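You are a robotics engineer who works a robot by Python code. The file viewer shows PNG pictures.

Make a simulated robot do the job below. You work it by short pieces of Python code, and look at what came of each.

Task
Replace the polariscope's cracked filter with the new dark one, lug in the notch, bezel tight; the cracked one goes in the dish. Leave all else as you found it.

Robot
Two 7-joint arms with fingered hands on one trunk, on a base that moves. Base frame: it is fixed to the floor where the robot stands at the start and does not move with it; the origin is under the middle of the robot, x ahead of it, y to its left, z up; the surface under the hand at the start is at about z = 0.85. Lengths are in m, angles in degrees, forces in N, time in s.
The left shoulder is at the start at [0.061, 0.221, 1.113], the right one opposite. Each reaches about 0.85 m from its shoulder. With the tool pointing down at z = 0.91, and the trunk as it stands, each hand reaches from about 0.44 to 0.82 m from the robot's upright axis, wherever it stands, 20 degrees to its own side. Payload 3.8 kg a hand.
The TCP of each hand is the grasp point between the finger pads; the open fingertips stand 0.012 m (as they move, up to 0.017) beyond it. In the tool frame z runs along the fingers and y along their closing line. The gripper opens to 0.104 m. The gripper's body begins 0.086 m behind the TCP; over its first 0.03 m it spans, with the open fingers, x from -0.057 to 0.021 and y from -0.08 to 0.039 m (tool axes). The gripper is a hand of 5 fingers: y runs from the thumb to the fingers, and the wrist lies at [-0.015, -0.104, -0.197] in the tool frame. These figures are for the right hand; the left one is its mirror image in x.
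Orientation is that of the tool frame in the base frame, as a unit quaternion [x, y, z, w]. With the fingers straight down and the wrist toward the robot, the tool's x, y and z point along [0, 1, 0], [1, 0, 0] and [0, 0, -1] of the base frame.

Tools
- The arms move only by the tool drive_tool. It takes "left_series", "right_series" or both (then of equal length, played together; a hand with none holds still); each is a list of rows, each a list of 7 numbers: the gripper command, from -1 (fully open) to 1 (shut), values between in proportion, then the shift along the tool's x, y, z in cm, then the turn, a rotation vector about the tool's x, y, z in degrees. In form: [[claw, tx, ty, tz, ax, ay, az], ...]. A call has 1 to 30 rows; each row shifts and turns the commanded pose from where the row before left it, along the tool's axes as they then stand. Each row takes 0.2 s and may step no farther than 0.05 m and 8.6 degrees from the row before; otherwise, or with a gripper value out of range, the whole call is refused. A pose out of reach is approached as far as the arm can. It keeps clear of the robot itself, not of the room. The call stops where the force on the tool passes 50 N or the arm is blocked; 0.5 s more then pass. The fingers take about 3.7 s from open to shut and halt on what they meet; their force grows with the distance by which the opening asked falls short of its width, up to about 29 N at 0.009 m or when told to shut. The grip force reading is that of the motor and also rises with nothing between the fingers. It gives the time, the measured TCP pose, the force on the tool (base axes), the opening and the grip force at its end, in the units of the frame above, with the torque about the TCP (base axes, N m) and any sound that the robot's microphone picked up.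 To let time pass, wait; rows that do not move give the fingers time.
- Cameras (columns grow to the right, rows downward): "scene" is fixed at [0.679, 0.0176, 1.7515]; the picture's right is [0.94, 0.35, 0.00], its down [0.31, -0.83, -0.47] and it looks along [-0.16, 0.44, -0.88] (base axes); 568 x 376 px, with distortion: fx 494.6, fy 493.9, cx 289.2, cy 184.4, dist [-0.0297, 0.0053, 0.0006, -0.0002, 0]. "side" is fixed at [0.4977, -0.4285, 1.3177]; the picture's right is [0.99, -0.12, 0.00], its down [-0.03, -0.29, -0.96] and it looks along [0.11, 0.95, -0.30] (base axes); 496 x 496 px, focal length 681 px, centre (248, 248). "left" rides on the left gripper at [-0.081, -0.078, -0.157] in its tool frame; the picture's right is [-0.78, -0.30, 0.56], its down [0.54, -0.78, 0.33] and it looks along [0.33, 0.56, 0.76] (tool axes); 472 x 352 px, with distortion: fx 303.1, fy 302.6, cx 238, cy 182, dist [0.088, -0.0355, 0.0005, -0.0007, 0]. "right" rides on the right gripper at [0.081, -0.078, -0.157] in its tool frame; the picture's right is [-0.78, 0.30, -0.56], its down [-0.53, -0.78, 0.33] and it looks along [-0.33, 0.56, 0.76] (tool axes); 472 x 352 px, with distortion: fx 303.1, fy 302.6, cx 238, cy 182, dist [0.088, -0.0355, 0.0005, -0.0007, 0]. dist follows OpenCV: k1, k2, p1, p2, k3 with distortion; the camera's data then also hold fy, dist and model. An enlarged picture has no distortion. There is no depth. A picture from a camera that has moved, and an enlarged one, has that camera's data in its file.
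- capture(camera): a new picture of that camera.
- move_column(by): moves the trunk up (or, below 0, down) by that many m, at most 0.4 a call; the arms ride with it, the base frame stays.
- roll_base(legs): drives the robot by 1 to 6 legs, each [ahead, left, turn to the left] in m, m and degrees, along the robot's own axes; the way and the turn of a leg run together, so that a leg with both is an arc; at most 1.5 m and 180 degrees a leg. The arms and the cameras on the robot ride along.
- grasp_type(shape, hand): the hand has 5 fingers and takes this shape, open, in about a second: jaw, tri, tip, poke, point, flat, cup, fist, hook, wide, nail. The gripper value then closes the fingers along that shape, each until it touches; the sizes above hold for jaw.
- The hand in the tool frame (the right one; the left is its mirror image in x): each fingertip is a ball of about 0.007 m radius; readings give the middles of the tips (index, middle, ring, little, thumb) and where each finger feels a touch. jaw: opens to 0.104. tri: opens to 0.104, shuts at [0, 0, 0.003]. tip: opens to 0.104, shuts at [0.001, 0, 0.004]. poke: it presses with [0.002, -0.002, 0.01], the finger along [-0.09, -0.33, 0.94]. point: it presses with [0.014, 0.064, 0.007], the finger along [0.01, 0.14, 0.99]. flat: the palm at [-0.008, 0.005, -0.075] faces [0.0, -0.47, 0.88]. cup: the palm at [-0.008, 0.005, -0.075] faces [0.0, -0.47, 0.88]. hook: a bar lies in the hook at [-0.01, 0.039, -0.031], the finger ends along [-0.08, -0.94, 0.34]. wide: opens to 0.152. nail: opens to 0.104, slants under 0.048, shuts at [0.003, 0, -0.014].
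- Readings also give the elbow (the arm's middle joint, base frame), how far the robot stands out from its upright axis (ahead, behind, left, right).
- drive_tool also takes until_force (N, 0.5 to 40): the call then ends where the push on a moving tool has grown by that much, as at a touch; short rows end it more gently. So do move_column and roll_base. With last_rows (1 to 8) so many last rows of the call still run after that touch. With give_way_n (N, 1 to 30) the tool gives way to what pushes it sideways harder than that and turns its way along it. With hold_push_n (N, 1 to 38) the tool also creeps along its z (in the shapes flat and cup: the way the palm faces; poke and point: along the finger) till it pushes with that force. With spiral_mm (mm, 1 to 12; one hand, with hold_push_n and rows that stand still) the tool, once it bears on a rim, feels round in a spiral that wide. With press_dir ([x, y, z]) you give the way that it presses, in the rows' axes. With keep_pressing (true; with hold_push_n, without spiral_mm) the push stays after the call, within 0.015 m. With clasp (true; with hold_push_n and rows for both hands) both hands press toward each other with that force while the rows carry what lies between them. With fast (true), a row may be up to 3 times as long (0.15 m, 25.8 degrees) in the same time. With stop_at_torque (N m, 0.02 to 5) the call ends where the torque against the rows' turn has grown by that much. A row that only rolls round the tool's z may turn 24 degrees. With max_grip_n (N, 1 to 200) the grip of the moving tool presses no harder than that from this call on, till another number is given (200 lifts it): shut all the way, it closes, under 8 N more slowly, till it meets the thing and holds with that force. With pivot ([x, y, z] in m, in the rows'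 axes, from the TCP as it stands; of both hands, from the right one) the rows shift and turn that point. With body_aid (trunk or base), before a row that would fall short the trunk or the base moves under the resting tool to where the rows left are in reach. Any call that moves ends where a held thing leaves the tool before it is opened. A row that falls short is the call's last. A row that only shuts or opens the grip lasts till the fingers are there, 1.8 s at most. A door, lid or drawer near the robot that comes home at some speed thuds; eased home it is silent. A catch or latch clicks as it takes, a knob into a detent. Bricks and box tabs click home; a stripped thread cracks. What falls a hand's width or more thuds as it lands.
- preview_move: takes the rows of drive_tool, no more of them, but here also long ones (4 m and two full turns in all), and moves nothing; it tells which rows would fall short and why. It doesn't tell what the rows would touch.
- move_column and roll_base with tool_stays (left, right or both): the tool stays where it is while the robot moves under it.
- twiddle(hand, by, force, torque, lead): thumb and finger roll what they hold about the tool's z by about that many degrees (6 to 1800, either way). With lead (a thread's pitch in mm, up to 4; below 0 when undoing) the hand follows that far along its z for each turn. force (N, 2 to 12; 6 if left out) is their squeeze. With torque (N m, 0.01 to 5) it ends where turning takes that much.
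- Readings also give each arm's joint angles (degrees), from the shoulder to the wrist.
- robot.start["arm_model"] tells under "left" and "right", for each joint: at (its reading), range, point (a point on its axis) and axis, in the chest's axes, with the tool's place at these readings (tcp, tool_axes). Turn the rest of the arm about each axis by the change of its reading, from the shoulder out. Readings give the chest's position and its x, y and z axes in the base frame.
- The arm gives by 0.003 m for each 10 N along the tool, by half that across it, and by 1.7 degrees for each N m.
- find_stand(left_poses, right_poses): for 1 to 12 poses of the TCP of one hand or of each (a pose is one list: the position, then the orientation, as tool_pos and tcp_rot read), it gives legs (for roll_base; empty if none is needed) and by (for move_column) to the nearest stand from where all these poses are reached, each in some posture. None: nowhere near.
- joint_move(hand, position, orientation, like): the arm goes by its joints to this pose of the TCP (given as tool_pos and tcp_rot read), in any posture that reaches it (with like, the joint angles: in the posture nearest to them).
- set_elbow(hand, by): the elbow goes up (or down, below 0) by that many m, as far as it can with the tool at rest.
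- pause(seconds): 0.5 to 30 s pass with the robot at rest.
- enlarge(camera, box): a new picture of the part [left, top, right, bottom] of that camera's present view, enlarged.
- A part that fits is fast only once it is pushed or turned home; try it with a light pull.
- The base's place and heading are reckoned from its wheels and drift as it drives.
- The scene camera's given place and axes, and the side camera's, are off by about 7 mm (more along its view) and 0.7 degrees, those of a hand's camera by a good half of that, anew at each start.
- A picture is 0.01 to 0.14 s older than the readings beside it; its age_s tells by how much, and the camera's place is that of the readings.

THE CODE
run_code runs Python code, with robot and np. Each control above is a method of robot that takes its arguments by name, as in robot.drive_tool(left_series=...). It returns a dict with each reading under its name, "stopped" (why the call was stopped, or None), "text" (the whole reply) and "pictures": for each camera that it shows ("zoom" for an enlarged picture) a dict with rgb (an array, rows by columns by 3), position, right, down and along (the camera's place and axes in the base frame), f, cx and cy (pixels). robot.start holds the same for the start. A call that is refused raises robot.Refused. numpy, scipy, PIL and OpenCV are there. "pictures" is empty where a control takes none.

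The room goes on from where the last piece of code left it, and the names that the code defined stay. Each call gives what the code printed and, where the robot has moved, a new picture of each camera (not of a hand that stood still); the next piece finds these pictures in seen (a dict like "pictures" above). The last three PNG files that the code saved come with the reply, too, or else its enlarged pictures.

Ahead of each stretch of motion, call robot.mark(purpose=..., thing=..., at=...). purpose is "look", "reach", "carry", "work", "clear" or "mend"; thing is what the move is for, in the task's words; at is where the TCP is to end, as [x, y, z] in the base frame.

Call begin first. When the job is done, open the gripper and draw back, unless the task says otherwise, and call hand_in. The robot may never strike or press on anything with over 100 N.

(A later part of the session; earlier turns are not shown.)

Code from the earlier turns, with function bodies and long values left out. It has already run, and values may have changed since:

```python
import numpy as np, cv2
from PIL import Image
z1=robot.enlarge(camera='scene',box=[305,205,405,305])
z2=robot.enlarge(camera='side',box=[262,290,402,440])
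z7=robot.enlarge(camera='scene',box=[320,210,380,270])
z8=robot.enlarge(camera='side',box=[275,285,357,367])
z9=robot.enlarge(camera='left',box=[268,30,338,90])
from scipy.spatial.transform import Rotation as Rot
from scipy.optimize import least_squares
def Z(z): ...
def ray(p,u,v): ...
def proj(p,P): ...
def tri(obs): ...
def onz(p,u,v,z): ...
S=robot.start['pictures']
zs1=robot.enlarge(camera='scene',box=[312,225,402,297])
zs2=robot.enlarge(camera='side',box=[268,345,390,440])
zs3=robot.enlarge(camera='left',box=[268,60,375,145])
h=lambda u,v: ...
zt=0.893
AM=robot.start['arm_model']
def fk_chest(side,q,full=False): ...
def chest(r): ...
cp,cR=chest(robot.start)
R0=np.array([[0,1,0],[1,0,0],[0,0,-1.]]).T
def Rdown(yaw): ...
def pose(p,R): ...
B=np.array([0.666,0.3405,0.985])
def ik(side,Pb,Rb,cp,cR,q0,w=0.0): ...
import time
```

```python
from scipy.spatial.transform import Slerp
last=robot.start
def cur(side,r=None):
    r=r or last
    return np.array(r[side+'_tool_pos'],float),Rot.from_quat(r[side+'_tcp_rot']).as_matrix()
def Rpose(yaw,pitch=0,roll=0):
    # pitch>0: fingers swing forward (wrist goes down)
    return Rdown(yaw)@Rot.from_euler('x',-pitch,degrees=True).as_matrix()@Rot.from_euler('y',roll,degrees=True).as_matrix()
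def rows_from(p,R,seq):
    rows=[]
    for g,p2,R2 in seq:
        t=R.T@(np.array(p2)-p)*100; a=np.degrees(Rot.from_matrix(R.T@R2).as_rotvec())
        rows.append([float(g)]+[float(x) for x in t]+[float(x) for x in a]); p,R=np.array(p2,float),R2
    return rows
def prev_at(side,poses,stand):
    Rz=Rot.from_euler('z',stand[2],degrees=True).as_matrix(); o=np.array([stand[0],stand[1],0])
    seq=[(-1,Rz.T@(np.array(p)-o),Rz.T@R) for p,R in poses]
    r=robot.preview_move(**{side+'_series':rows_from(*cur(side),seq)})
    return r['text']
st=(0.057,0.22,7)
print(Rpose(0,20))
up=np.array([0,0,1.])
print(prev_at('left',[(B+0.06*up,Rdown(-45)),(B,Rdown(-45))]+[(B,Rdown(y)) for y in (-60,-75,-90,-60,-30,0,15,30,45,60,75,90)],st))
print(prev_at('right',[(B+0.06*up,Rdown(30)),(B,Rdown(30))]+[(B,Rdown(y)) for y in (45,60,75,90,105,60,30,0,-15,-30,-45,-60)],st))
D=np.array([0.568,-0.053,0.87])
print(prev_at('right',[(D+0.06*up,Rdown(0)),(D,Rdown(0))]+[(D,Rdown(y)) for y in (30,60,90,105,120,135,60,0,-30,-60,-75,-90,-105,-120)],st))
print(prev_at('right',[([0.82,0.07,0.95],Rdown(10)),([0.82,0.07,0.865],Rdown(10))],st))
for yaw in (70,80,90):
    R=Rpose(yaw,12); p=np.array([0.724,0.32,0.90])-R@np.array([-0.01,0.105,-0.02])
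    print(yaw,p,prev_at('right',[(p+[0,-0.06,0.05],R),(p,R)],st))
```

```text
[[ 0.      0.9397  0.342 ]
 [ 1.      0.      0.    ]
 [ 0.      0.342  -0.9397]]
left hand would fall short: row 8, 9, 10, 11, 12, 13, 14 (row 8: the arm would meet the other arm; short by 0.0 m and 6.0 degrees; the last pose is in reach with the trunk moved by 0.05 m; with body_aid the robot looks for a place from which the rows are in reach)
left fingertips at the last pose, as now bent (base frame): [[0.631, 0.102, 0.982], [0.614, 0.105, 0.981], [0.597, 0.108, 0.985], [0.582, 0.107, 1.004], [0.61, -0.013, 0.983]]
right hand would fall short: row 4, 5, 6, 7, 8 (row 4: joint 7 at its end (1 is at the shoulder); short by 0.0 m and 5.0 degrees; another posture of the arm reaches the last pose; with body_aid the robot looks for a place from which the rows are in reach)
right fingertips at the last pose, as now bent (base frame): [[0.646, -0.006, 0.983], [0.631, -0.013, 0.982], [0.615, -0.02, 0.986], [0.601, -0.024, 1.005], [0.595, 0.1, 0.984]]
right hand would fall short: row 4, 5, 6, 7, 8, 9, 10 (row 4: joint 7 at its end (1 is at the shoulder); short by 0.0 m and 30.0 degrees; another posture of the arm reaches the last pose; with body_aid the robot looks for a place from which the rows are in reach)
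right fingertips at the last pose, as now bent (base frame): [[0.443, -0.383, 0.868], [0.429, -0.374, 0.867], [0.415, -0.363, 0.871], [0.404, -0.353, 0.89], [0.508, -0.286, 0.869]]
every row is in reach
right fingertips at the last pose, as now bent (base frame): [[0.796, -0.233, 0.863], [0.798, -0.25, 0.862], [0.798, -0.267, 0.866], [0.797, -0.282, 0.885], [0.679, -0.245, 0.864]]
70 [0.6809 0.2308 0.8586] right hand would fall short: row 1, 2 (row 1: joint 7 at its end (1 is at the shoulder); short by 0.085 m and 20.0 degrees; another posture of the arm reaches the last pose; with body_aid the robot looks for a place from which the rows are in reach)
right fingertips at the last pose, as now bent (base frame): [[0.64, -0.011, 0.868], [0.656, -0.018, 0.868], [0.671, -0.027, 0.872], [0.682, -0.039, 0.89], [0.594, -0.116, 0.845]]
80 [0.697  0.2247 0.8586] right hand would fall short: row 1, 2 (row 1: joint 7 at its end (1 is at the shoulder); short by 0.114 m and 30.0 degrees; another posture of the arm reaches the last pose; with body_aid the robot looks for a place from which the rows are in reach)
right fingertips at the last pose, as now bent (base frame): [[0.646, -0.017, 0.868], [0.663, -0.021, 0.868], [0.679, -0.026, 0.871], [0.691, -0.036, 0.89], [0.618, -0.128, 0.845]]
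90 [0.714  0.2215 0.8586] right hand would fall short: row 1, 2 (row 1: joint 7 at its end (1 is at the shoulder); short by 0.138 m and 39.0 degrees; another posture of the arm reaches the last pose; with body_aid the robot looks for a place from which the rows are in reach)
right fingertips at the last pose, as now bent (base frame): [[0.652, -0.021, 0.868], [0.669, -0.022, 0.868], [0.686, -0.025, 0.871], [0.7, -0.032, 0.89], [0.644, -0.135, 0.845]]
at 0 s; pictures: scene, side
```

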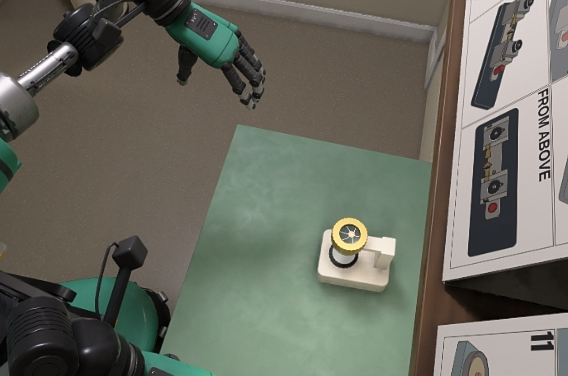

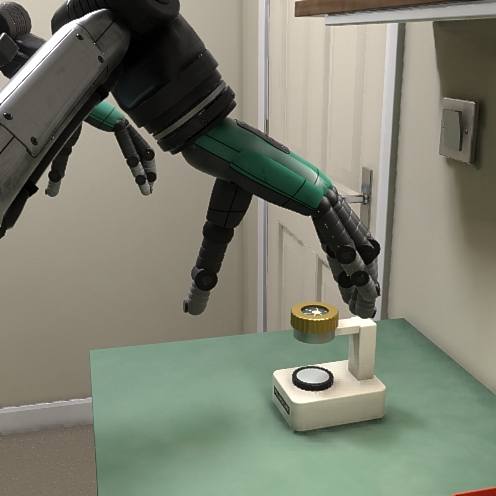

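```python
Rz7=Rot.from_euler('z',7,degrees=True).as_matrix()
cp2=np.array([0.057,0.22,0])+Rz7@cp; cR2=Rz7@cR
def fk(side,q,c=None):
    c_p,c_R=c if c else chest(last)
    P,T,pts=fk_chest(side,q,True); return c_p+c_R@P,c_R@T,[c_p+c_R@p for p in pts]
qR=np.array(robot.start['right_joint angles'])
rng=np.random.default_rng(0)
for yaw,pitch in [(70,12),(75,15),(60,15)]:
    R=Rpose(yaw,pitch); p=np.array([0.724,0.32,0.90])-R@np.array([-0.01,0.105,-0.02])+np.array([-0.015,-0.05,0.05])
    print('yaw',yaw,p)
    sols=[]
    for k in range(25):
        q0=np.array([rng.uniform(60,120),rng.uniform(-10,40),rng.uniform(-140,0),50,rng.uniform(-150,150),rng.choice([-30,30]),rng.uniform(-150,150)])
        q,e=ik('right',p,R,cp2,cR2,q0)
        if e<0.5: sols.append(q)
    sols.sort(key=lambda q:(np.sign(q[5]),q[2]))
    for q in sols:
        path=np.array([fk('right',qR+(q-qR)*s,(cp2,cR2))[0] for s in np.linspace(0,1,21)])
        d=path[-1]-path[0]; d/=np.linalg.norm(d); dev=np.linalg.norm(np.cross(path-path[0],d),axis=1).max()
        print(q.round(0),'elbow',fk('right',q,(cp2,cR2))[2][3].round(2),'dev',round(dev,3),'max',path.max(0).round(2))
for pit in (25,35,45):
    R=Rpose(75,12); p=np.array([0.724,0.32,0.90])-R@np.array([-0.01,0.105,-0.02])
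    print(pit,prev_at('right',[(p+[0,-0.06,0.09],Rpose(25,pit)),(p+[0,-0.05,0.08],Rpose(50,pit)),(p+[0,-0.04,0.06],Rpose(75,pit)),(p,R)],st))
```

```text
yaw 70 [0.6659 0.1808 0.9086]
[ 106.   49. -104.   88.  125.  -39.  -42.] elbow [ 0.38 -0.17  1.13] dev 0.171 max [0.8  0.43 1.27]
[ 105.   49. -102.   88.  123.  -40.  -41.] elbow [ 0.38 -0.17  1.12] dev 0.173 max [0.8  0.43 1.28]
[ 105.   49. -102.   88.  123.  -40.  -41.] elbow [ 0.38 -0.17  1.12] dev 0.173 max [0.8  0.43 1.28]
[100.  50. -95.  88. 118. -42. -39.] elbow [ 0.38 -0.17  1.11] dev 0.178 max [0.8  0.43 1.28]
[ 88.  49. -79.  88. 108. -49. -35.] elbow [ 0.38 -0.17  1.07] dev 0.19 max [0.81 0.43 1.3 ]
[ 78.  47. -64.  88.  99. -55. -33.] elbow [ 0.37 -0.16  1.04] dev 0.205 max [0.82 0.43 1.31]
[ 70.  44. -52.  88.  92. -61. -32.] elbow [ 0.37 -0.15  1.01] dev 0.216 max [0.82 0.44 1.33]
[ 65.  41. -45.  88.  87. -65. -32.] elbow [ 0.37 -0.14  0.99] dev 0.223 max [0.83 0.44 1.34]
[ 133.   36. -144.   88.   -3.   29.  105.] elbow [ 0.38 -0.12  1.22] dev 0.082 max [0.67 0.36 1.14]
[ 123.   44. -127.   88.  -31.   32.  124.] elbow [ 0.38 -0.15  1.18] dev 0.06 max [0.68 0.34 1.14]
[ 119.   46. -121.   88.  -38.   33.  129.] elbow [ 0.38 -0.16  1.17] dev 0.059 max [0.69 0.34 1.14]
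[ 118.   46. -121.   88.  -39.   33.  129.] elbow [ 0.38 -0.16  1.17] dev 0.059 max [0.69 0.34 1.14]
[ 115.   47. -116.   88.  -44.   35.  132.] elbow [ 0.38 -0.16  1.16] dev 0.061 max [0.7  0.34 1.14]
[ 110.   48. -109.   88.  -50.   37.  136.] elbow [ 0.38 -0.16  1.14] dev 0.064 max [0.7  0.33 1.14]
[102.  50. -98.  88. -60.  41. 140.] elbow [ 0.38 -0.17  1.11] dev 0.069 max [0.71 0.33 1.14]
[ 94.  50. -87.  88. -67.  45. 143.] elbow [ 0.38 -0.17  1.09] dev 0.072 max [0.72 0.33 1.14]
[ 83.  49. -71.  88. -77.  52. 146.] elbow [ 0.38 -0.17  1.06] dev 0.074 max [0.72 0.33 1.14]
[ 81.  48. -69.  88. -78.  53. 146.] elbow [ 0.37 -0.16  1.05] dev 0.075 max [0.72 0.33 1.14]
[  54.   27.  -23.   88. -109.   79.  145.] elbow [ 0.36 -0.09  0.94] dev 0.07 max [0.71 0.35 1.14]
yaw 75 [0.6744 0.1796 0.9035]
[ 104.   48. -103.   82.  136.  -42.  -56.] elbow [ 0.39 -0.16  1.12] dev 0.191 max [0.82 0.43 1.28]
[ 102.   48. -100.   82.  133.  -43.  -55.] elbow [ 0.38 -0.16  1.11] dev 0.193 max [0.82 0.43 1.28]
[ 94.  48. -89.  82. 124. -46. -51.] elbow [ 0.38 -0.16  1.09] dev 0.202 max [0.83 0.43 1.29]
[ 88.  48. -79.  82. 117. -50. -48.] elbow [ 0.38 -0.16  1.07] dev 0.209 max [0.83 0.43 1.3 ]
[ 68.  41. -49.  82.  97. -63. -43.] elbow [ 0.37 -0.14  1.  ] dev 0.235 max [0.84 0.44 1.33]
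[ 63.  37. -40.  82.  91. -68. -43.] elbow [ 0.37 -0.13  0.98] dev 0.242 max [0.85 0.44 1.34]
[ 123.   41. -132.   82.  -12.   35.  104.] elbow [ 0.39 -0.14  1.19] dev 0.066 max [0.67 0.34 1.14]
[ 122.   41. -130.   82.  -15.   35.  106.] elbow [ 0.39 -0.14  1.18] dev 0.063 max [0.67 0.34 1.14]
[ 104.   48. -103.   82.  -44.   42.  124.] elbow [ 0.39 -0.16  1.12] dev 0.06 max [0.7  0.33 1.14]
[ 95.  48. -90.  82. -55.  46. 129.] elbow [ 0.38 -0.16  1.09] dev 0.064 max [0.71 0.33 1.14]
[ 94.  48. -89.  82. -56.  46. 129.] elbow [ 0.38 -0.16  1.09] dev 0.064 max [0.71 0.33 1.14]
[ 90.  48. -82.  82. -60.  48. 131.] elbow [ 0.38 -0.16  1.08] dev 0.066 max [0.71 0.33 1.14]
[ 88.  48. -79.  82. -63.  50. 132.] elbow [ 0.38 -0.16  1.07] dev 0.067 max [0.71 0.33 1.14]
[ 81.  47. -69.  82. -69.  54. 134.] elbow [ 0.38 -0.16  1.05] dev 0.069 max [0.72 0.33 1.14]
[ 74.  44. -59.  82. -76.  58. 136.] elbow [ 0.38 -0.15  1.03] dev 0.071 max [0.72 0.33 1.14]
[ 67.  41. -48.  82. -84.  64. 137.] elbow [ 0.37 -0.14  1.  ] dev 0.071 max [0.72 0.33 1.14]
[ 61.  35. -36.  82. -92.  70. 137.] elbow [ 0.37 -0.12  0.97] dev 0.071 max [0.72 0.34 1.14]
[ 58.  31. -29.  82. -98.  75. 137.] elbow [ 0.37 -0.1   0.96] dev 0.071 max [0.71 0.34 1.14]
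[  51.   12.   -6.   82. -120.   92.  131.] elbow [ 0.36 -0.02  0.92] dev 0.07 max [0.71 0.36 1.14]
yaw 60 [0.6522 0.1916 0.9035]
[ 133.   42. -141.   99.  157.  -14.  -52.] elbow [ 0.37 -0.15  1.22] dev 0.191 max [0.74 0.44 1.22]
[ 109.   53. -108.   99.  107.  -27.  -18.] elbow [ 0.37 -0.18  1.13] dev 0.137 max [0.75 0.42 1.23]
[ 104.   54. -102.   99.  103.  -30.  -16.] elbow [ 0.37 -0.18  1.12] dev 0.131 max [0.75 0.42 1.24]
[ 92.  54. -87.  99.  96. -36. -14.] elbow [ 0.36 -0.19  1.09] dev 0.133 max [0.76 0.42 1.26]
[ 90.  54. -85.  99.  95. -37. -14.] elbow [ 0.36 -0.19  1.08] dev 0.135 max [0.76 0.42 1.26]
[ 90.  54. -84.  99.  94. -37. -14.] elbow [ 0.36 -0.19  1.08] dev 0.137 max [0.76 0.42 1.26]
[ 83.  53. -75.  99.  91. -41. -14.] elbow [ 0.36 -0.18  1.06] dev 0.145 max [0.77 0.42 1.27]
[ 65.  48. -52.  99.  80. -52. -15.] elbow [ 0.35 -0.17  1.  ] dev 0.17 max [0.78 0.43 1.3 ]
[ 49.  33. -27.  99.  67. -69. -21.] elbow [ 0.34 -0.12  0.93] dev 0.199 max [0.8  0.45 1.34]
[ 49.  33. -27.  99.  66. -69. -21.] elbow [ 0.34 -0.11  0.93] dev 0.199 max [0.8  0.45 1.34]
[ 42.  -3.   4.  99.  36. -95. -41.] elbow [0.32 0.05 0.88] dev 0.242 max [0.81 0.49 1.45]
[ 135.   40. -144.   99.  -11.   13.  118.] elbow [ 0.37 -0.14  1.23] dev 0.085 max [0.65 0.37 1.14]
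[ 135.   40. -144.   99.  -11.   13.  118.] elbow [ 0.37 -0.14  1.23] dev 0.085 max [0.65 0.37 1.14]
[ 127.   46. -133.   99.  -43.   16.  144.] elbow [ 0.37 -0.16  1.19] dev 0.066 max [0.68 0.35 1.14]
[ 120.   50. -122.   99.  -60.   21.  156.] elbow [ 0.37 -0.17  1.17] dev 0.071 max [0.7  0.34 1.14]
[ 114.   52. -115.   99.  -67.   24.  160.] elbow [ 0.37 -0.18  1.15] dev 0.076 max [0.71 0.34 1.14]
[ 108.   53. -108.   99.  -73.   27.  162.] elbow [ 0.37 -0.18  1.13] dev 0.08 max [0.72 0.33 1.14]
[ 89.  54. -83.  99. -86.  38. 166.] elbow [ 0.36 -0.19  1.08] dev 0.085 max [0.72 0.33 1.14]
[ 84.  54. -77.  99. -89.  40. 166.] elbow [ 0.36 -0.18  1.06] dev 0.085 max [0.72 0.33 1.14]
[ 75.  52. -65.  99. -94.  46. 166.] elbow [ 0.36 -0.18  1.04] dev 0.083 max [0.72 0.33 1.14]
[  50.   35.  -29.   99. -112.   67.  160.] elbow [ 0.34 -0.12  0.94] dev 0.072 max [0.7  0.35 1.14]
25 every row is in reach
right fingertips at the last pose, as now bent (base frame): [[0.643, -0.014, 0.868], [0.659, -0.019, 0.868], [0.675, -0.026, 0.872], [0.686, -0.038, 0.89], [0.606, -0.123, 0.845]]
35 every row is in reach
right fingertips at the last pose, as now bent (base frame): [[0.643, -0.014, 0.868], [0.659, -0.019, 0.868], [0.675, -0.027, 0.871], [0.686, -0.038, 0.89], [0.606, -0.123, 0.845]]
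45 right hand would fall short: row 1 (row 1: joint 5 at its end (1 is at the shoulder); short by 0.048 m and 9.0 degrees; another posture of the arm reaches the last pose; with body_aid the robot looks for a place from which the rows are in reach)
right fingertips at the last pose, as now bent (base frame): [[0.643, -0.014, 0.868], [0.659, -0.019, 0.868], [0.675, -0.027, 0.871], [0.686, -0.038, 0.89], [0.606, -0.123, 0.845]]
at 0 s; pictures: scene, side
```

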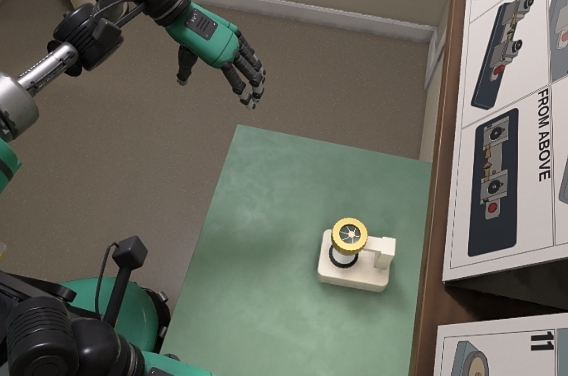

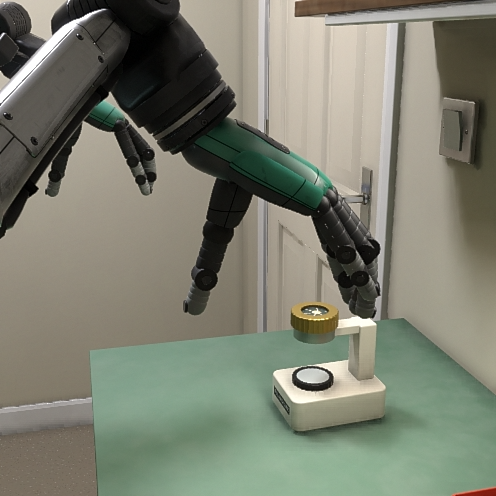

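```python
robot.mark(purpose='reach',thing="polariscope's bezel",at=[0.666,0.3405,0.985])
last=robot.roll_base(legs=[[0.065,0.215,7]])
print(last['text'])
```

```text
time: 2.1
left_tool_pos: [0.4072, 0.7046, 1.1341]
left_tcp_rot: [0.663, 0.749, -0.002, 0.0]
left_contact_force: [0.5, 0.5, 0.5]
left_moment: [0.02, -0.01, 0.03]
left_finger_gap: 0.1036
left_finger_force: 0.0
left_shape: jaw
left_fingertips: [[-0.0065, 0.0583, 0.0038], [0.0107, 0.0585, 0.0039], [0.0283, 0.0598, -0.0002], [0.0427, 0.0567, -0.0188], [-0.0001, -0.0587, 0.0025]]
left_joint angles: [35.3, 76.5, 25.4, 111.4, 82.1, -106.7, 15.8]
left_elbow: [0.0999, 0.7376, 1.0748]
right_tool_pos: [0.6187, 0.3198, 1.1344]
right_tcp_rot: [0.662, 0.749, -0.001, 0.0]
right_contact_force: [0.1, -0.1, 0.1]
right_moment: [-0.02, -0.01, 0.0]
right_finger_gap: 0.1033
right_finger_force: 0.0
right_shape: jaw
right_fingertips: [[0.0055, 0.0575, 0.0035], [-0.0114, 0.0591, 0.0032], [-0.0277, 0.0583, 0.0004], [-0.043, 0.0573, -0.0189], [-0.0003, -0.059, 0.0012]]
right_joint angles: [114.8, 12.9, -71.2, 78.9, -114.4, 98.1, -119.4]
right_elbow: [0.4232, 0.006, 1.1952]
trunk travel left (down, up): [-0.194, 0.262]
robot x, y, heading: [0.056, 0.2199, 7.2]
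stands out: [0.648, 0.378, 0.576, 0.365]
chest position: [0.077, 0.226, 1.1198]
chest axes: [[0.9764, 0.1195, -0.1801], [-0.1217, 0.9926, -0.0015], [0.1786, 0.0234, 0.9836]]
at 2 s; pictures: scene, right, left, side
```

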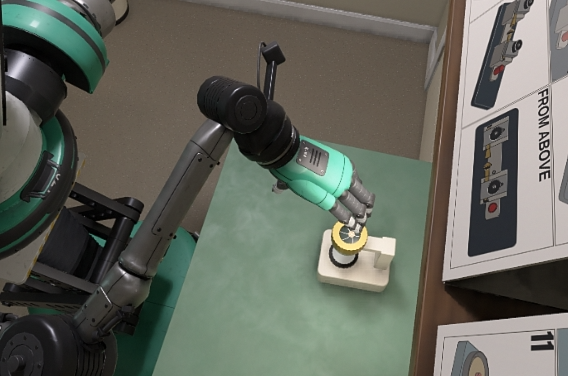

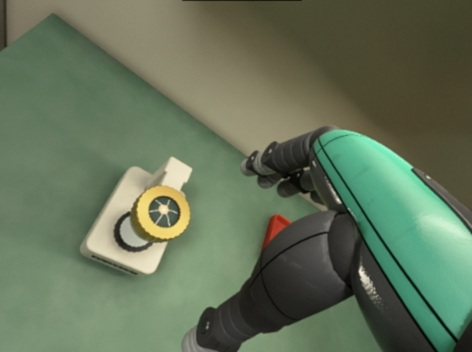

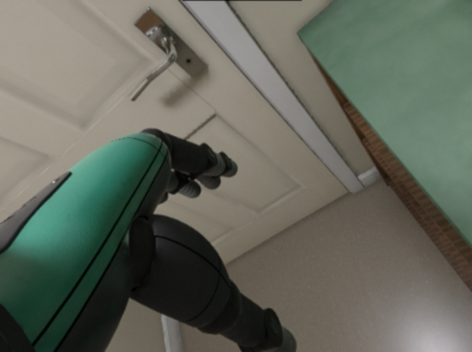

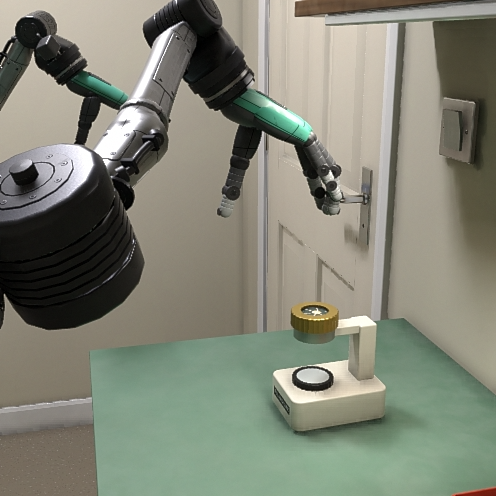

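```python
V=[]  # stored views
def view(cam,P,size,save=None,scale=2):
    base=robot.capture(camera=cam)['pictures'][cam]
    u,v=proj(base,P)[0]; d=(np.array(P)-base['position'])@base['along']
    s=max(size/d*base['f']/2,min(base['rgb'].shape[:2])/12.0)
    H,W=base['rgb'].shape[:2]
    box=[int(max(0,u-s)),int(max(0,v-s)),int(min(W,u+s)),int(min(H,v+s))]
    z=Z(robot.enlarge(camera=cam,box=box)); z['cam']=cam
    if cam in('left','right'): z['tp'],z['tR']=cur(cam)
    z['state']=last
    V.append(z)
    if save: Image.fromarray(cv2.resize(z['rgb'],None,fx=scale,fy=scale,interpolation=cv2.INTER_CUBIC)).save(save)
    print('view',len(V)-1,cam,box)
    return z
def tips(side,r=None):
    r=r or last; p,R=cur(side,r); return p+np.array(r[side+'_fingertips'])@R.T
def draw(z,save,pts=(),circles=(),balls=(),scale=2):
    im=cv2.resize(z['rgb'],None,fx=scale,fy=scale,interpolation=cv2.INTER_CUBIC).copy()
    f=lambda uv:tuple(np.round(((uv+0.5)*scale-0.5)*16).astype(int).tolist())
    for P in pts: cv2.circle(im,f(proj(z,P)[0]),3*16,(255,0,0),-1,cv2.LINE_AA,4)
    for c,r in circles:
        a=np.linspace(0,2*np.pi,73); uv=proj(z,np.array(c)+r*np.c_[np.cos(a),np.sin(a),0*a])
        for k in uv: cv2.circle(im,f(k),16,(255,0,255),-1,cv2.LINE_AA,4)
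    for P in balls:
        d=(P-z['position'])@z['along']; cv2.circle(im,f(proj(z,P)[0]),int(0.007/d*z['f']*scale*16),(0,255,255),1,cv2.LINE_AA,4)
    Image.fromarray(im).save(save)
v0=view('right',[0.675,0.34,0.95],0.15,'a0.png')
v1=view('side',cur('right')[0],0.15); draw(v1,'a1.png',balls=tips('right'))
v2=view('scene',cur('right')[0],0.12); draw(v2,'a2.png',balls=tips('right'))
v3=view('right',[0.666,0.3405,0.99],0.06)
```

```text
view 0 right [91, 155, 218, 282]
view 1 side [212, 138, 343, 270]
view 2 scene [281, 157, 367, 244]
view 3 right [134, 186, 192, 245]
at 2 s; pictures: a0.png, a1.png, a2.png
```

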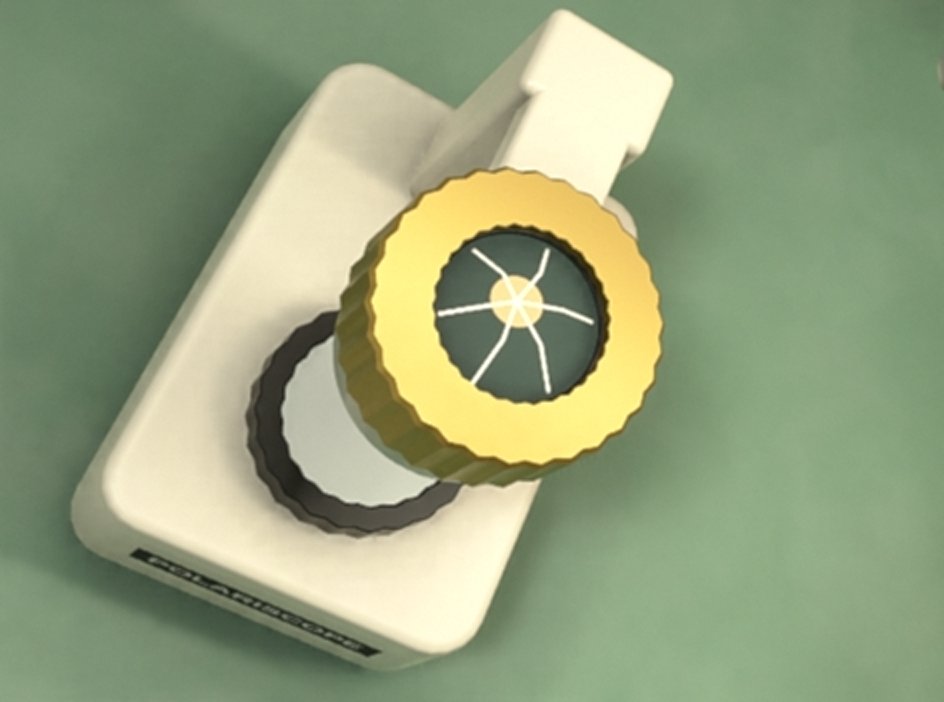

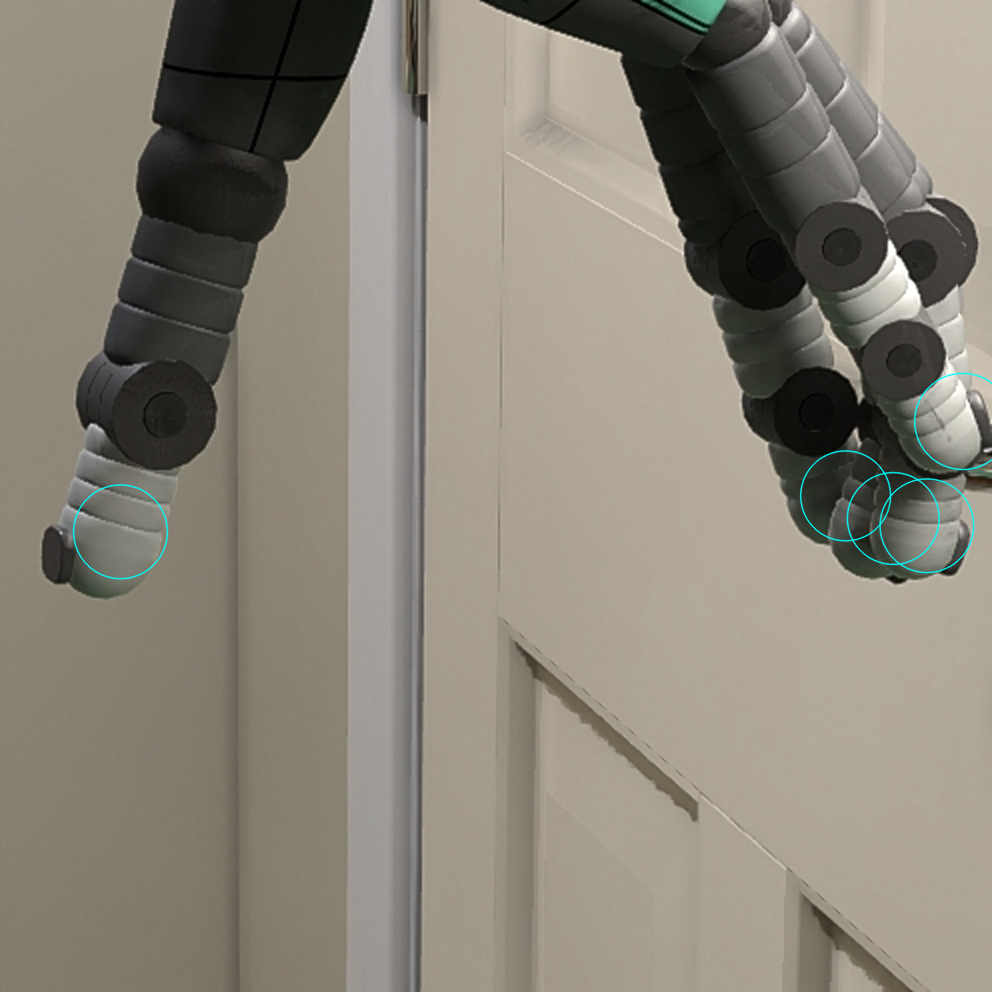

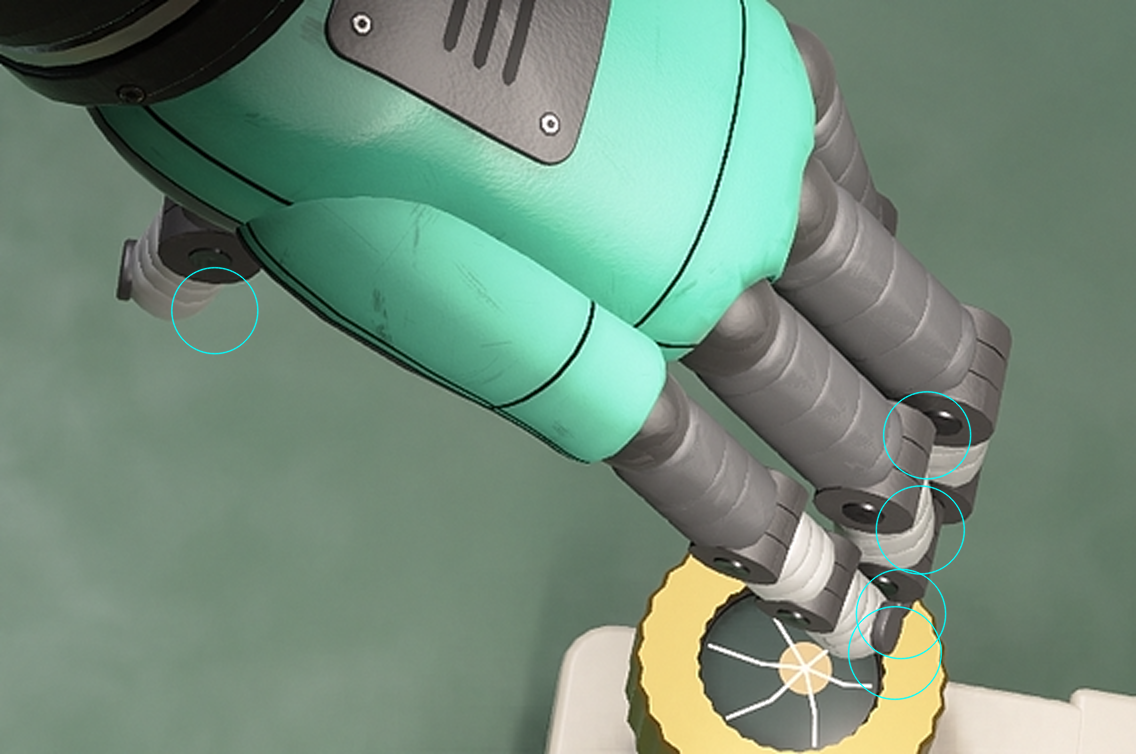

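```python
def shifted(p,dr,dd):
    q=dict(p); q['position']=np.array(p['position'])+dr*np.array(p['right'])+dd*np.array(p['down']); return q
OFF={'scene':(0.006,0.0047),'side':(0.0017,-0.002)}
sc=lambda p:shifted(p,*OFF['scene']); sd=lambda p:shifted(p,*OFF['side'])
o=[(sc(Z(z7)),293,151.5),(sd(Z(z8)),251.5,164),(v0,*h(517,302)),(Z(z9),194,155)]
print(tri(o[:2]),tri(o[:3]),tri(o),tri(o[1:3]))
o=[(sc(Z(z7)),283,150),(sd(Z(z8)),240,156),(v0,*h(519,315)),(Z(z9),204,147)]
print(tri(o[:2]),tri(o[:3]),tri(o),tri(o[1:3]))
print(onz(v0,*h(519,315),0.995))
from scipy.interpolate import PchipInterpolator
def ypr(R):
    # inverse of Rpose
    M=R@R0.T  # = Rz(yaw) * Ry(-pitch) * Rx(roll)
    a=Rot.from_matrix(M).as_euler('ZYX',degrees=True); return np.array([a[0],-a[1],a[2]])
print(ypr(Rpose(30,10,5)))
CMD={}
def path(side,wps,n=None,g=-1,step=0.04,ang=7.5,ease=True,start=None):
    # wps: list of (pos,(yaw,pitch,roll)); smooth path from the present pose
    p,R=start if start else cur(side)
    X=np.array([np.r_[p,ypr(R)]]+[np.r_[w[0],w[1]] for w in wps],float)
    d=np.maximum(np.linalg.norm(np.diff(X[:,:3],axis=0),axis=1)/step,np.linalg.norm(np.diff(X[:,3:],axis=0),axis=1)/ang)+1e-6
    s=np.r_[0,np.cumsum(d)]; f=PchipInterpolator(s,X)
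    if n is None: n=int(min(30,max(2,np.ceil(s[-1]*(1.35 if ease else 1.1)))))
    u=np.linspace(0,1,n+1)[1:]
    if ease: u=0.55*u+0.45*(3*u**2-2*u**3)
    Y=f(u*s[-1]); gs=g if hasattr(g,'__len__') else [g]*n
    return rows_from(p,R,[(gs[i],y[:3],Rpose(*y[3:])) for i,y in enumerate(Y)])
def chk(rows):
    a=np.array(rows); return len(a),round(np.linalg.norm(a[:,1:4],axis=1).max(),2),round(np.linalg.norm(a[:,4:],axis=1).max(),2)
Rs=Rpose(75,12); ps=np.array([0.728,0.32,0.90])-Rs@np.array([-0.01,0.105,-0.02])
print(ps)
rr=path('right',[([0.655,0.19,1.01],(30,25,0)),([0.67,0.17,0.96],(52,25,0)),(ps+[-0.01,-0.04,0.06],(75,17,0))])
print(chk(rr)); print(robot.preview_move(right_series=rr)['text'])
```

```text
(array([0.6742, 0.3441, 0.9918]), [0.7, 0.7]) (array([0.6734, 0.3445, 0.9908]), [0.2, 1.6, 1.7]) (array([0.6726, 0.3431, 0.9896]), [2.2, 3.1, 1.3, 5.1]) (array([0.6734, 0.3444, 0.9908]), [1.7, 1.7])
(array([0.6715, 0.3426, 0.9943]), [0.6, 0.6]) (array([0.6707, 0.3431, 0.9932]), [0.3, 1.7, 1.9]) (array([0.6698, 0.3412, 0.9922]), [2.5, 3.2, 1.8, 5.7]) (array([0.6705, 0.343 , 0.9933]), [1.8, 1.8])
[0.6677 0.3434 0.995 ]
[30. 10.  5.]
[0.6928 0.2274 0.8586]
(15, np.float64(3.14), np.float64(6.9))
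right hand would fall short: row 10, 11, 12, 13, 14, 15 (row 10: joint 7 at its end (1 is at the shoulder); short by 0.007 m and 3.0 degrees; another posture of the arm reaches the last pose; with body_aid the robot looks for a place from which the rows are in reach)
right fingertips at the last pose, as now bent (base frame): [[0.692, 0.242, 0.934], [0.708, 0.239, 0.933], [0.724, 0.233, 0.937], [0.737, 0.222, 0.954], [0.668, 0.132, 0.9]]
at 2 s; pictures: scene, side
```

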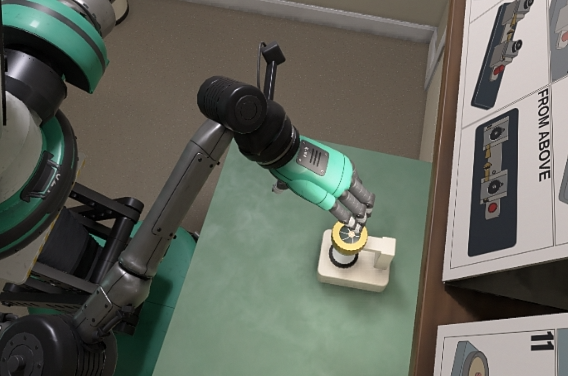

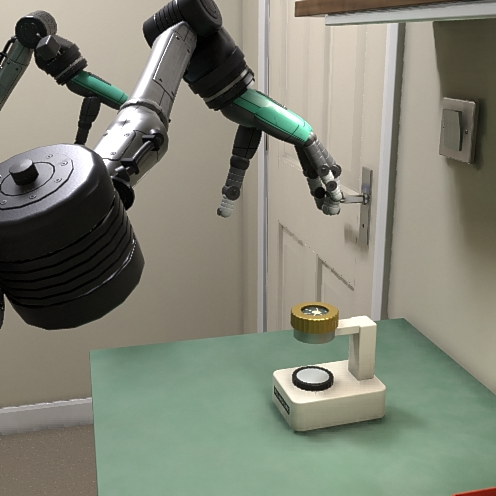

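```python
pre=ps+[-0.01,-0.04,0.06]
def track(side,rows,q0=None):
    p,R=cur(side); q=np.array(q0 if q0 is not None else last[side+'_joint angles']); out=[]
    c=chest(last); sv=AM[side]['range']; AM[side]['range']=sv[:4]+[[-400,400],sv[5],[-400,400]]
    for r in rows:
        p=p+R@np.array(r[1:4])/100; R=R@Rot.from_rotvec(np.radians(r[4:])).as_matrix()
        q,e=ik(side,p,R,*c,q); out.append(q)
    AM[side]['range']=sv
    return np.array(out)
for p1,p2,y2 in [(25,25,52),(28,30,50),(30,33,50),(32,36,50),(35,40,50),(40,45,50)]:
    rr=path('right',[([0.66,0.20,1.0],(28,p1,0)),([0.675,0.18,0.955],(y2,p2,0)),(pre,(75,20,0))])
    print(p1,p2,chk(rr),robot.preview_move(right_series=rr)['text'].split('\n')[0][:170])
    print(track('right',rr)[:,4:].round(0).T)
```

```text
25 25 (15, np.float64(3.21), np.float64(7.08)) every row is in reach
[[-117. -122. -127. -132. -137. -138. -135. -126. -112.  -95.  -81.  -73.  -68.  -65.  -64.]
 [  95.   90.   84.   76.   67.   57.   48.   39.   32.   30.   33.   38.   43.   48.   52.]
 [-118. -117. -117. -118. -120. -123. -130. -142. -159. -181. -199. -212. -221. -227. -231.]]
28 30 (16, np.float64(3.02), np.float64(6.76)) every row is in reach
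[[-118. -122. -127. -132. -138. -141. -142. -138. -127. -106.  -85.  -72.  -66.  -63.  -62.  -62.]
 [  95.   91.   85.   78.   69.   59.   49.   39.   28.   21.   23.   29.   35.   41.   47.   51.]
 [-118. -117. -116. -117. -118. -120. -124. -131. -144. -167. -193. -210. -220. -225. -229. -231.]]
30 33 (16, np.float64(2.99), np.float64(7.05)) every row is in reach
[[-118. -122. -127. -133. -139. -144. -145. -143. -133. -109.  -80.  -68.  -63.  -61.  -61.  -61.]
 [  95.   91.   85.   78.   69.   58.   48.   37.   25.   15.   19.   26.   34.   40.   46.   50.]
 [-118. -117. -116. -116. -117. -118. -121. -127. -139. -164. -199. -216. -224. -228. -230. -232.]]
32 36 (17, np.float64(2.79), np.float64(6.99)) every row is in reach
[[-118. -122. -127. -133. -139. -144. -148. -149. -145. -134.  -94.  -70.  -62.  -60.  -59.  -60.  -61.]
 [  95.   91.   86.   80.   71.   62.   52.   41.   29.   16.   11.   19.   27.   34.   41.   46.   50.]
 [-118. -116. -115. -115. -115. -116. -117. -120. -127. -139. -182. -212. -223. -228. -230. -231. -232.]]
35 40 (18, np.float64(2.6), np.float64(7.02)) every row is in reach
[[-118. -122. -127. -133. -139. -146. -151. -155. -156. -153. -148. -170. -172. -174. -177. -179. -181. -183.]
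 [  95.   92.   87.   81.   74.   65.   55.   45.   33.   19.    6.   -4.  -12.  -19.  -24.  -29.  -33.  -36.]
 [-118. -116. -115. -114. -113. -113. -114. -114. -117. -122. -126. -103. -100.  -96.  -92.  -89.  -86.  -83.]]
40 45 (19, np.float64(2.4), np.float64(7.33)) every row is in reach
[[-118. -122. -128. -134. -142. -149. -156. -163. -168. -172. -173. -173. -175. -179. -183. -187. -190. -193. -195.]
 [  96.   92.   88.   83.   76.   68.   58.   48.   38.   24.   10.   -1.   -9.  -16.  -22.  -26.  -31.  -34.  -37.]
 [-117. -115. -113. -112. -111. -110. -108. -107. -106. -106. -107. -107. -104.  -98.  -93.  -87.  -83.  -79.  -76.]]
at 2 s; pictures: scene, side
```

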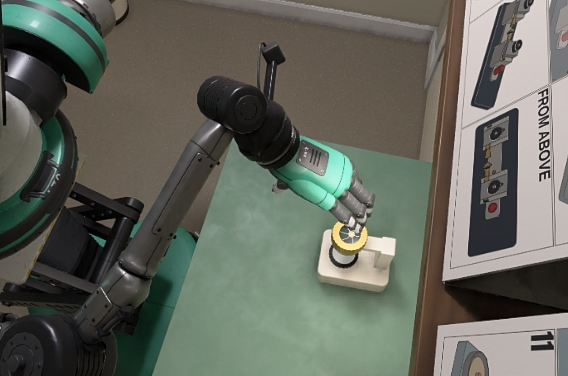

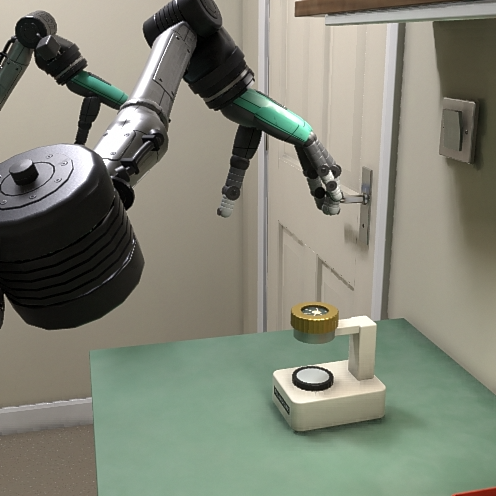

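```python
B=np.array([0.6705,0.343,0.985])
for p1,p2,y2 in [(25,25,52),(28,30,50),(30,33,50),(32,36,50)]:
    rr=path('right',[([0.66,0.20,1.0],(28,p1,0)),([0.675,0.18,0.955],(y2,p2,0)),(pre,(75,20,0))])
    ex=rows_from(pre,Rpose(75,20),[(-1,p,R) for p,R in [(ps,Rs),(pre,Rs),(B+0.07*up,Rdown(60)),(B,Rdown(60)),(B,Rdown(90)),(B,Rdown(30)),(B,Rdown(-10)),([0.82,0.07,0.87],Rdown(10)),(D,Rdown(60)),(D,Rdown(110)),(D,Rdown(30)),(D,Rdown(-40))]])
    print(p1,p2,len(rr),robot.preview_move(right_series=rr+ex)['text'].split('\n')[0])
```

```text
25 25 15 right hand would fall short: row 17, 18, 19, 20, 21, 22, 23, 24, 25, 26, 27 (row 17: joint 3, 5 at its end (1 is at the shoulder); short by 0.062 m and 1.0 degrees; another posture of the arm reaches the last pose; with body_aid the robot looks for a place from which the rows are in reach)
28 30 16 right hand would fall short: row 18, 19, 20, 21, 22, 23, 24, 25, 26, 27, 28 (row 18: joint 3, 5 at its end (1 is at the shoulder); short by 0.062 m and 1.0 degrees; another posture of the arm reaches the last pose; with body_aid the robot looks for a place from which the rows are in reach)
30 33 16 right hand would fall short: row 18, 19, 20, 21, 22, 23, 24, 25, 26, 27, 28 (row 18: joint 3, 5 at its end (1 is at the shoulder); short by 0.062 m and 1.0 degrees; another posture of the arm reaches the last pose; with body_aid the robot looks for a place from which the rows are in reach)
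32 36 17 right hand would fall short: row 19, 20, 21, 22, 23, 24, 25, 26, 27, 28, 29 (row 19: joint 3, 5 at its end (1 is at the shoulder); short by 0.062 m and 1.0 degrees; another posture of the arm reaches the last pose; with body_aid the robot looks for a place from which the rows are in reach)
at 2 s; pictures: scene, side
```

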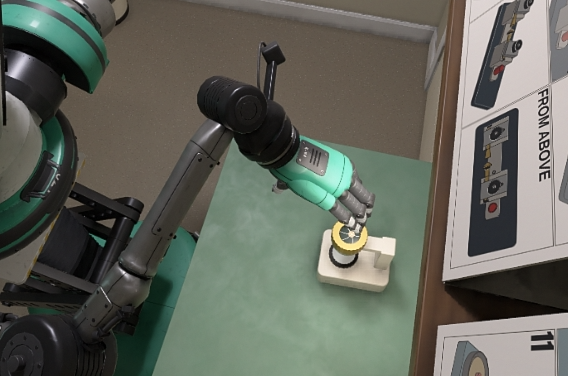

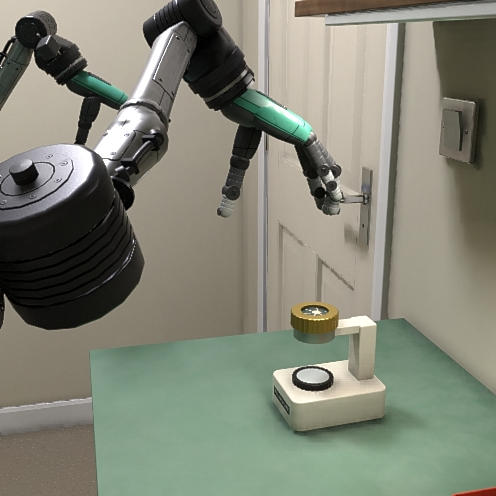

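```python
robot.mark(purpose='reach',thing="polariscope's bezel",at=[0.6705,0.343,0.993])
last=robot.grasp_type(shape='tri',hand='left')
robot.mark(purpose='reach',thing="polariscope's base, to steady it",at=[float(x) for x in ps])
last=robot.grasp_type(shape='flat',hand='right')
print(last['text'])
v=view('side',cur('right')[0]+[0,0,0.05],0.26); draw(v,'a1.png',balls=tips('right'))
v=view('scene',cur('right')[0]+[0,0,0.05],0.2); draw(v,'a2.png',balls=tips('right'))
```

```text
time: 3.9
left_tool_pos: [0.4064, 0.702, 1.1363]
left_tcp_rot: [0.663, 0.748, 0.0, 0.0]
left_contact_force: [-0.5, 0.5, 0.8]
left_moment: [0.01, 0.02, 0.03]
left_finger_gap: 0.1019
left_finger_force: 0.0
left_shape: tri
left_fingertips: [[-0.0076, 0.0573, 0.0031], [0.009, 0.0587, 0.0039], [0.0251, -0.0068, -0.0555], [0.0369, -0.0085, -0.061], [0.0, -0.0601, 0.0013]]
left_joint angles: [35.3, 76.5, 25.4, 111.4, 82.1, -106.7, 15.8]
left_elbow: [0.0999, 0.7383, 1.0724]
right_tool_pos: [0.619, 0.3174, 1.1354]
right_tcp_rot: [0.662, 0.749, 0.0, 0.0]
right_contact_force: [-0.2, -0.4, 1.0]
right_moment: [-0.02, -0.03, -0.01]
right_finger_gap: 0.0961
right_finger_force: 0.0
right_shape: flat
right_fingertips: [[0.0112, 0.0933, -0.021], [-0.0102, 0.1022, -0.0159], [-0.0321, 0.0911, -0.0169], [-0.0526, 0.0713, -0.0309], [0.0466, 0.052, -0.0448]]
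right_joint angles: [114.8, 12.8, -71.2, 78.8, -114.4, 98.1, -119.4]
right_elbow: [0.4262, 0.0035, 1.1948]
trunk travel left (down, up): [-0.194, 0.262]
robot x, y, heading: [0.0559, 0.2194, 7.2]
stands out: [0.684, 0.378, 0.574, 0.365]
chest position: [0.0761, 0.2229, 1.119]
chest axes: [[0.9764, 0.1194, -0.1797], [-0.1214, 0.9926, -0.0001], [0.1784, 0.0219, 0.9837]]
view 4 side [162, 44, 395, 277]
view 5 scene [249, 108, 403, 262]
at 4 s; pictures: scene, right, side, a1.png, a2.png
```

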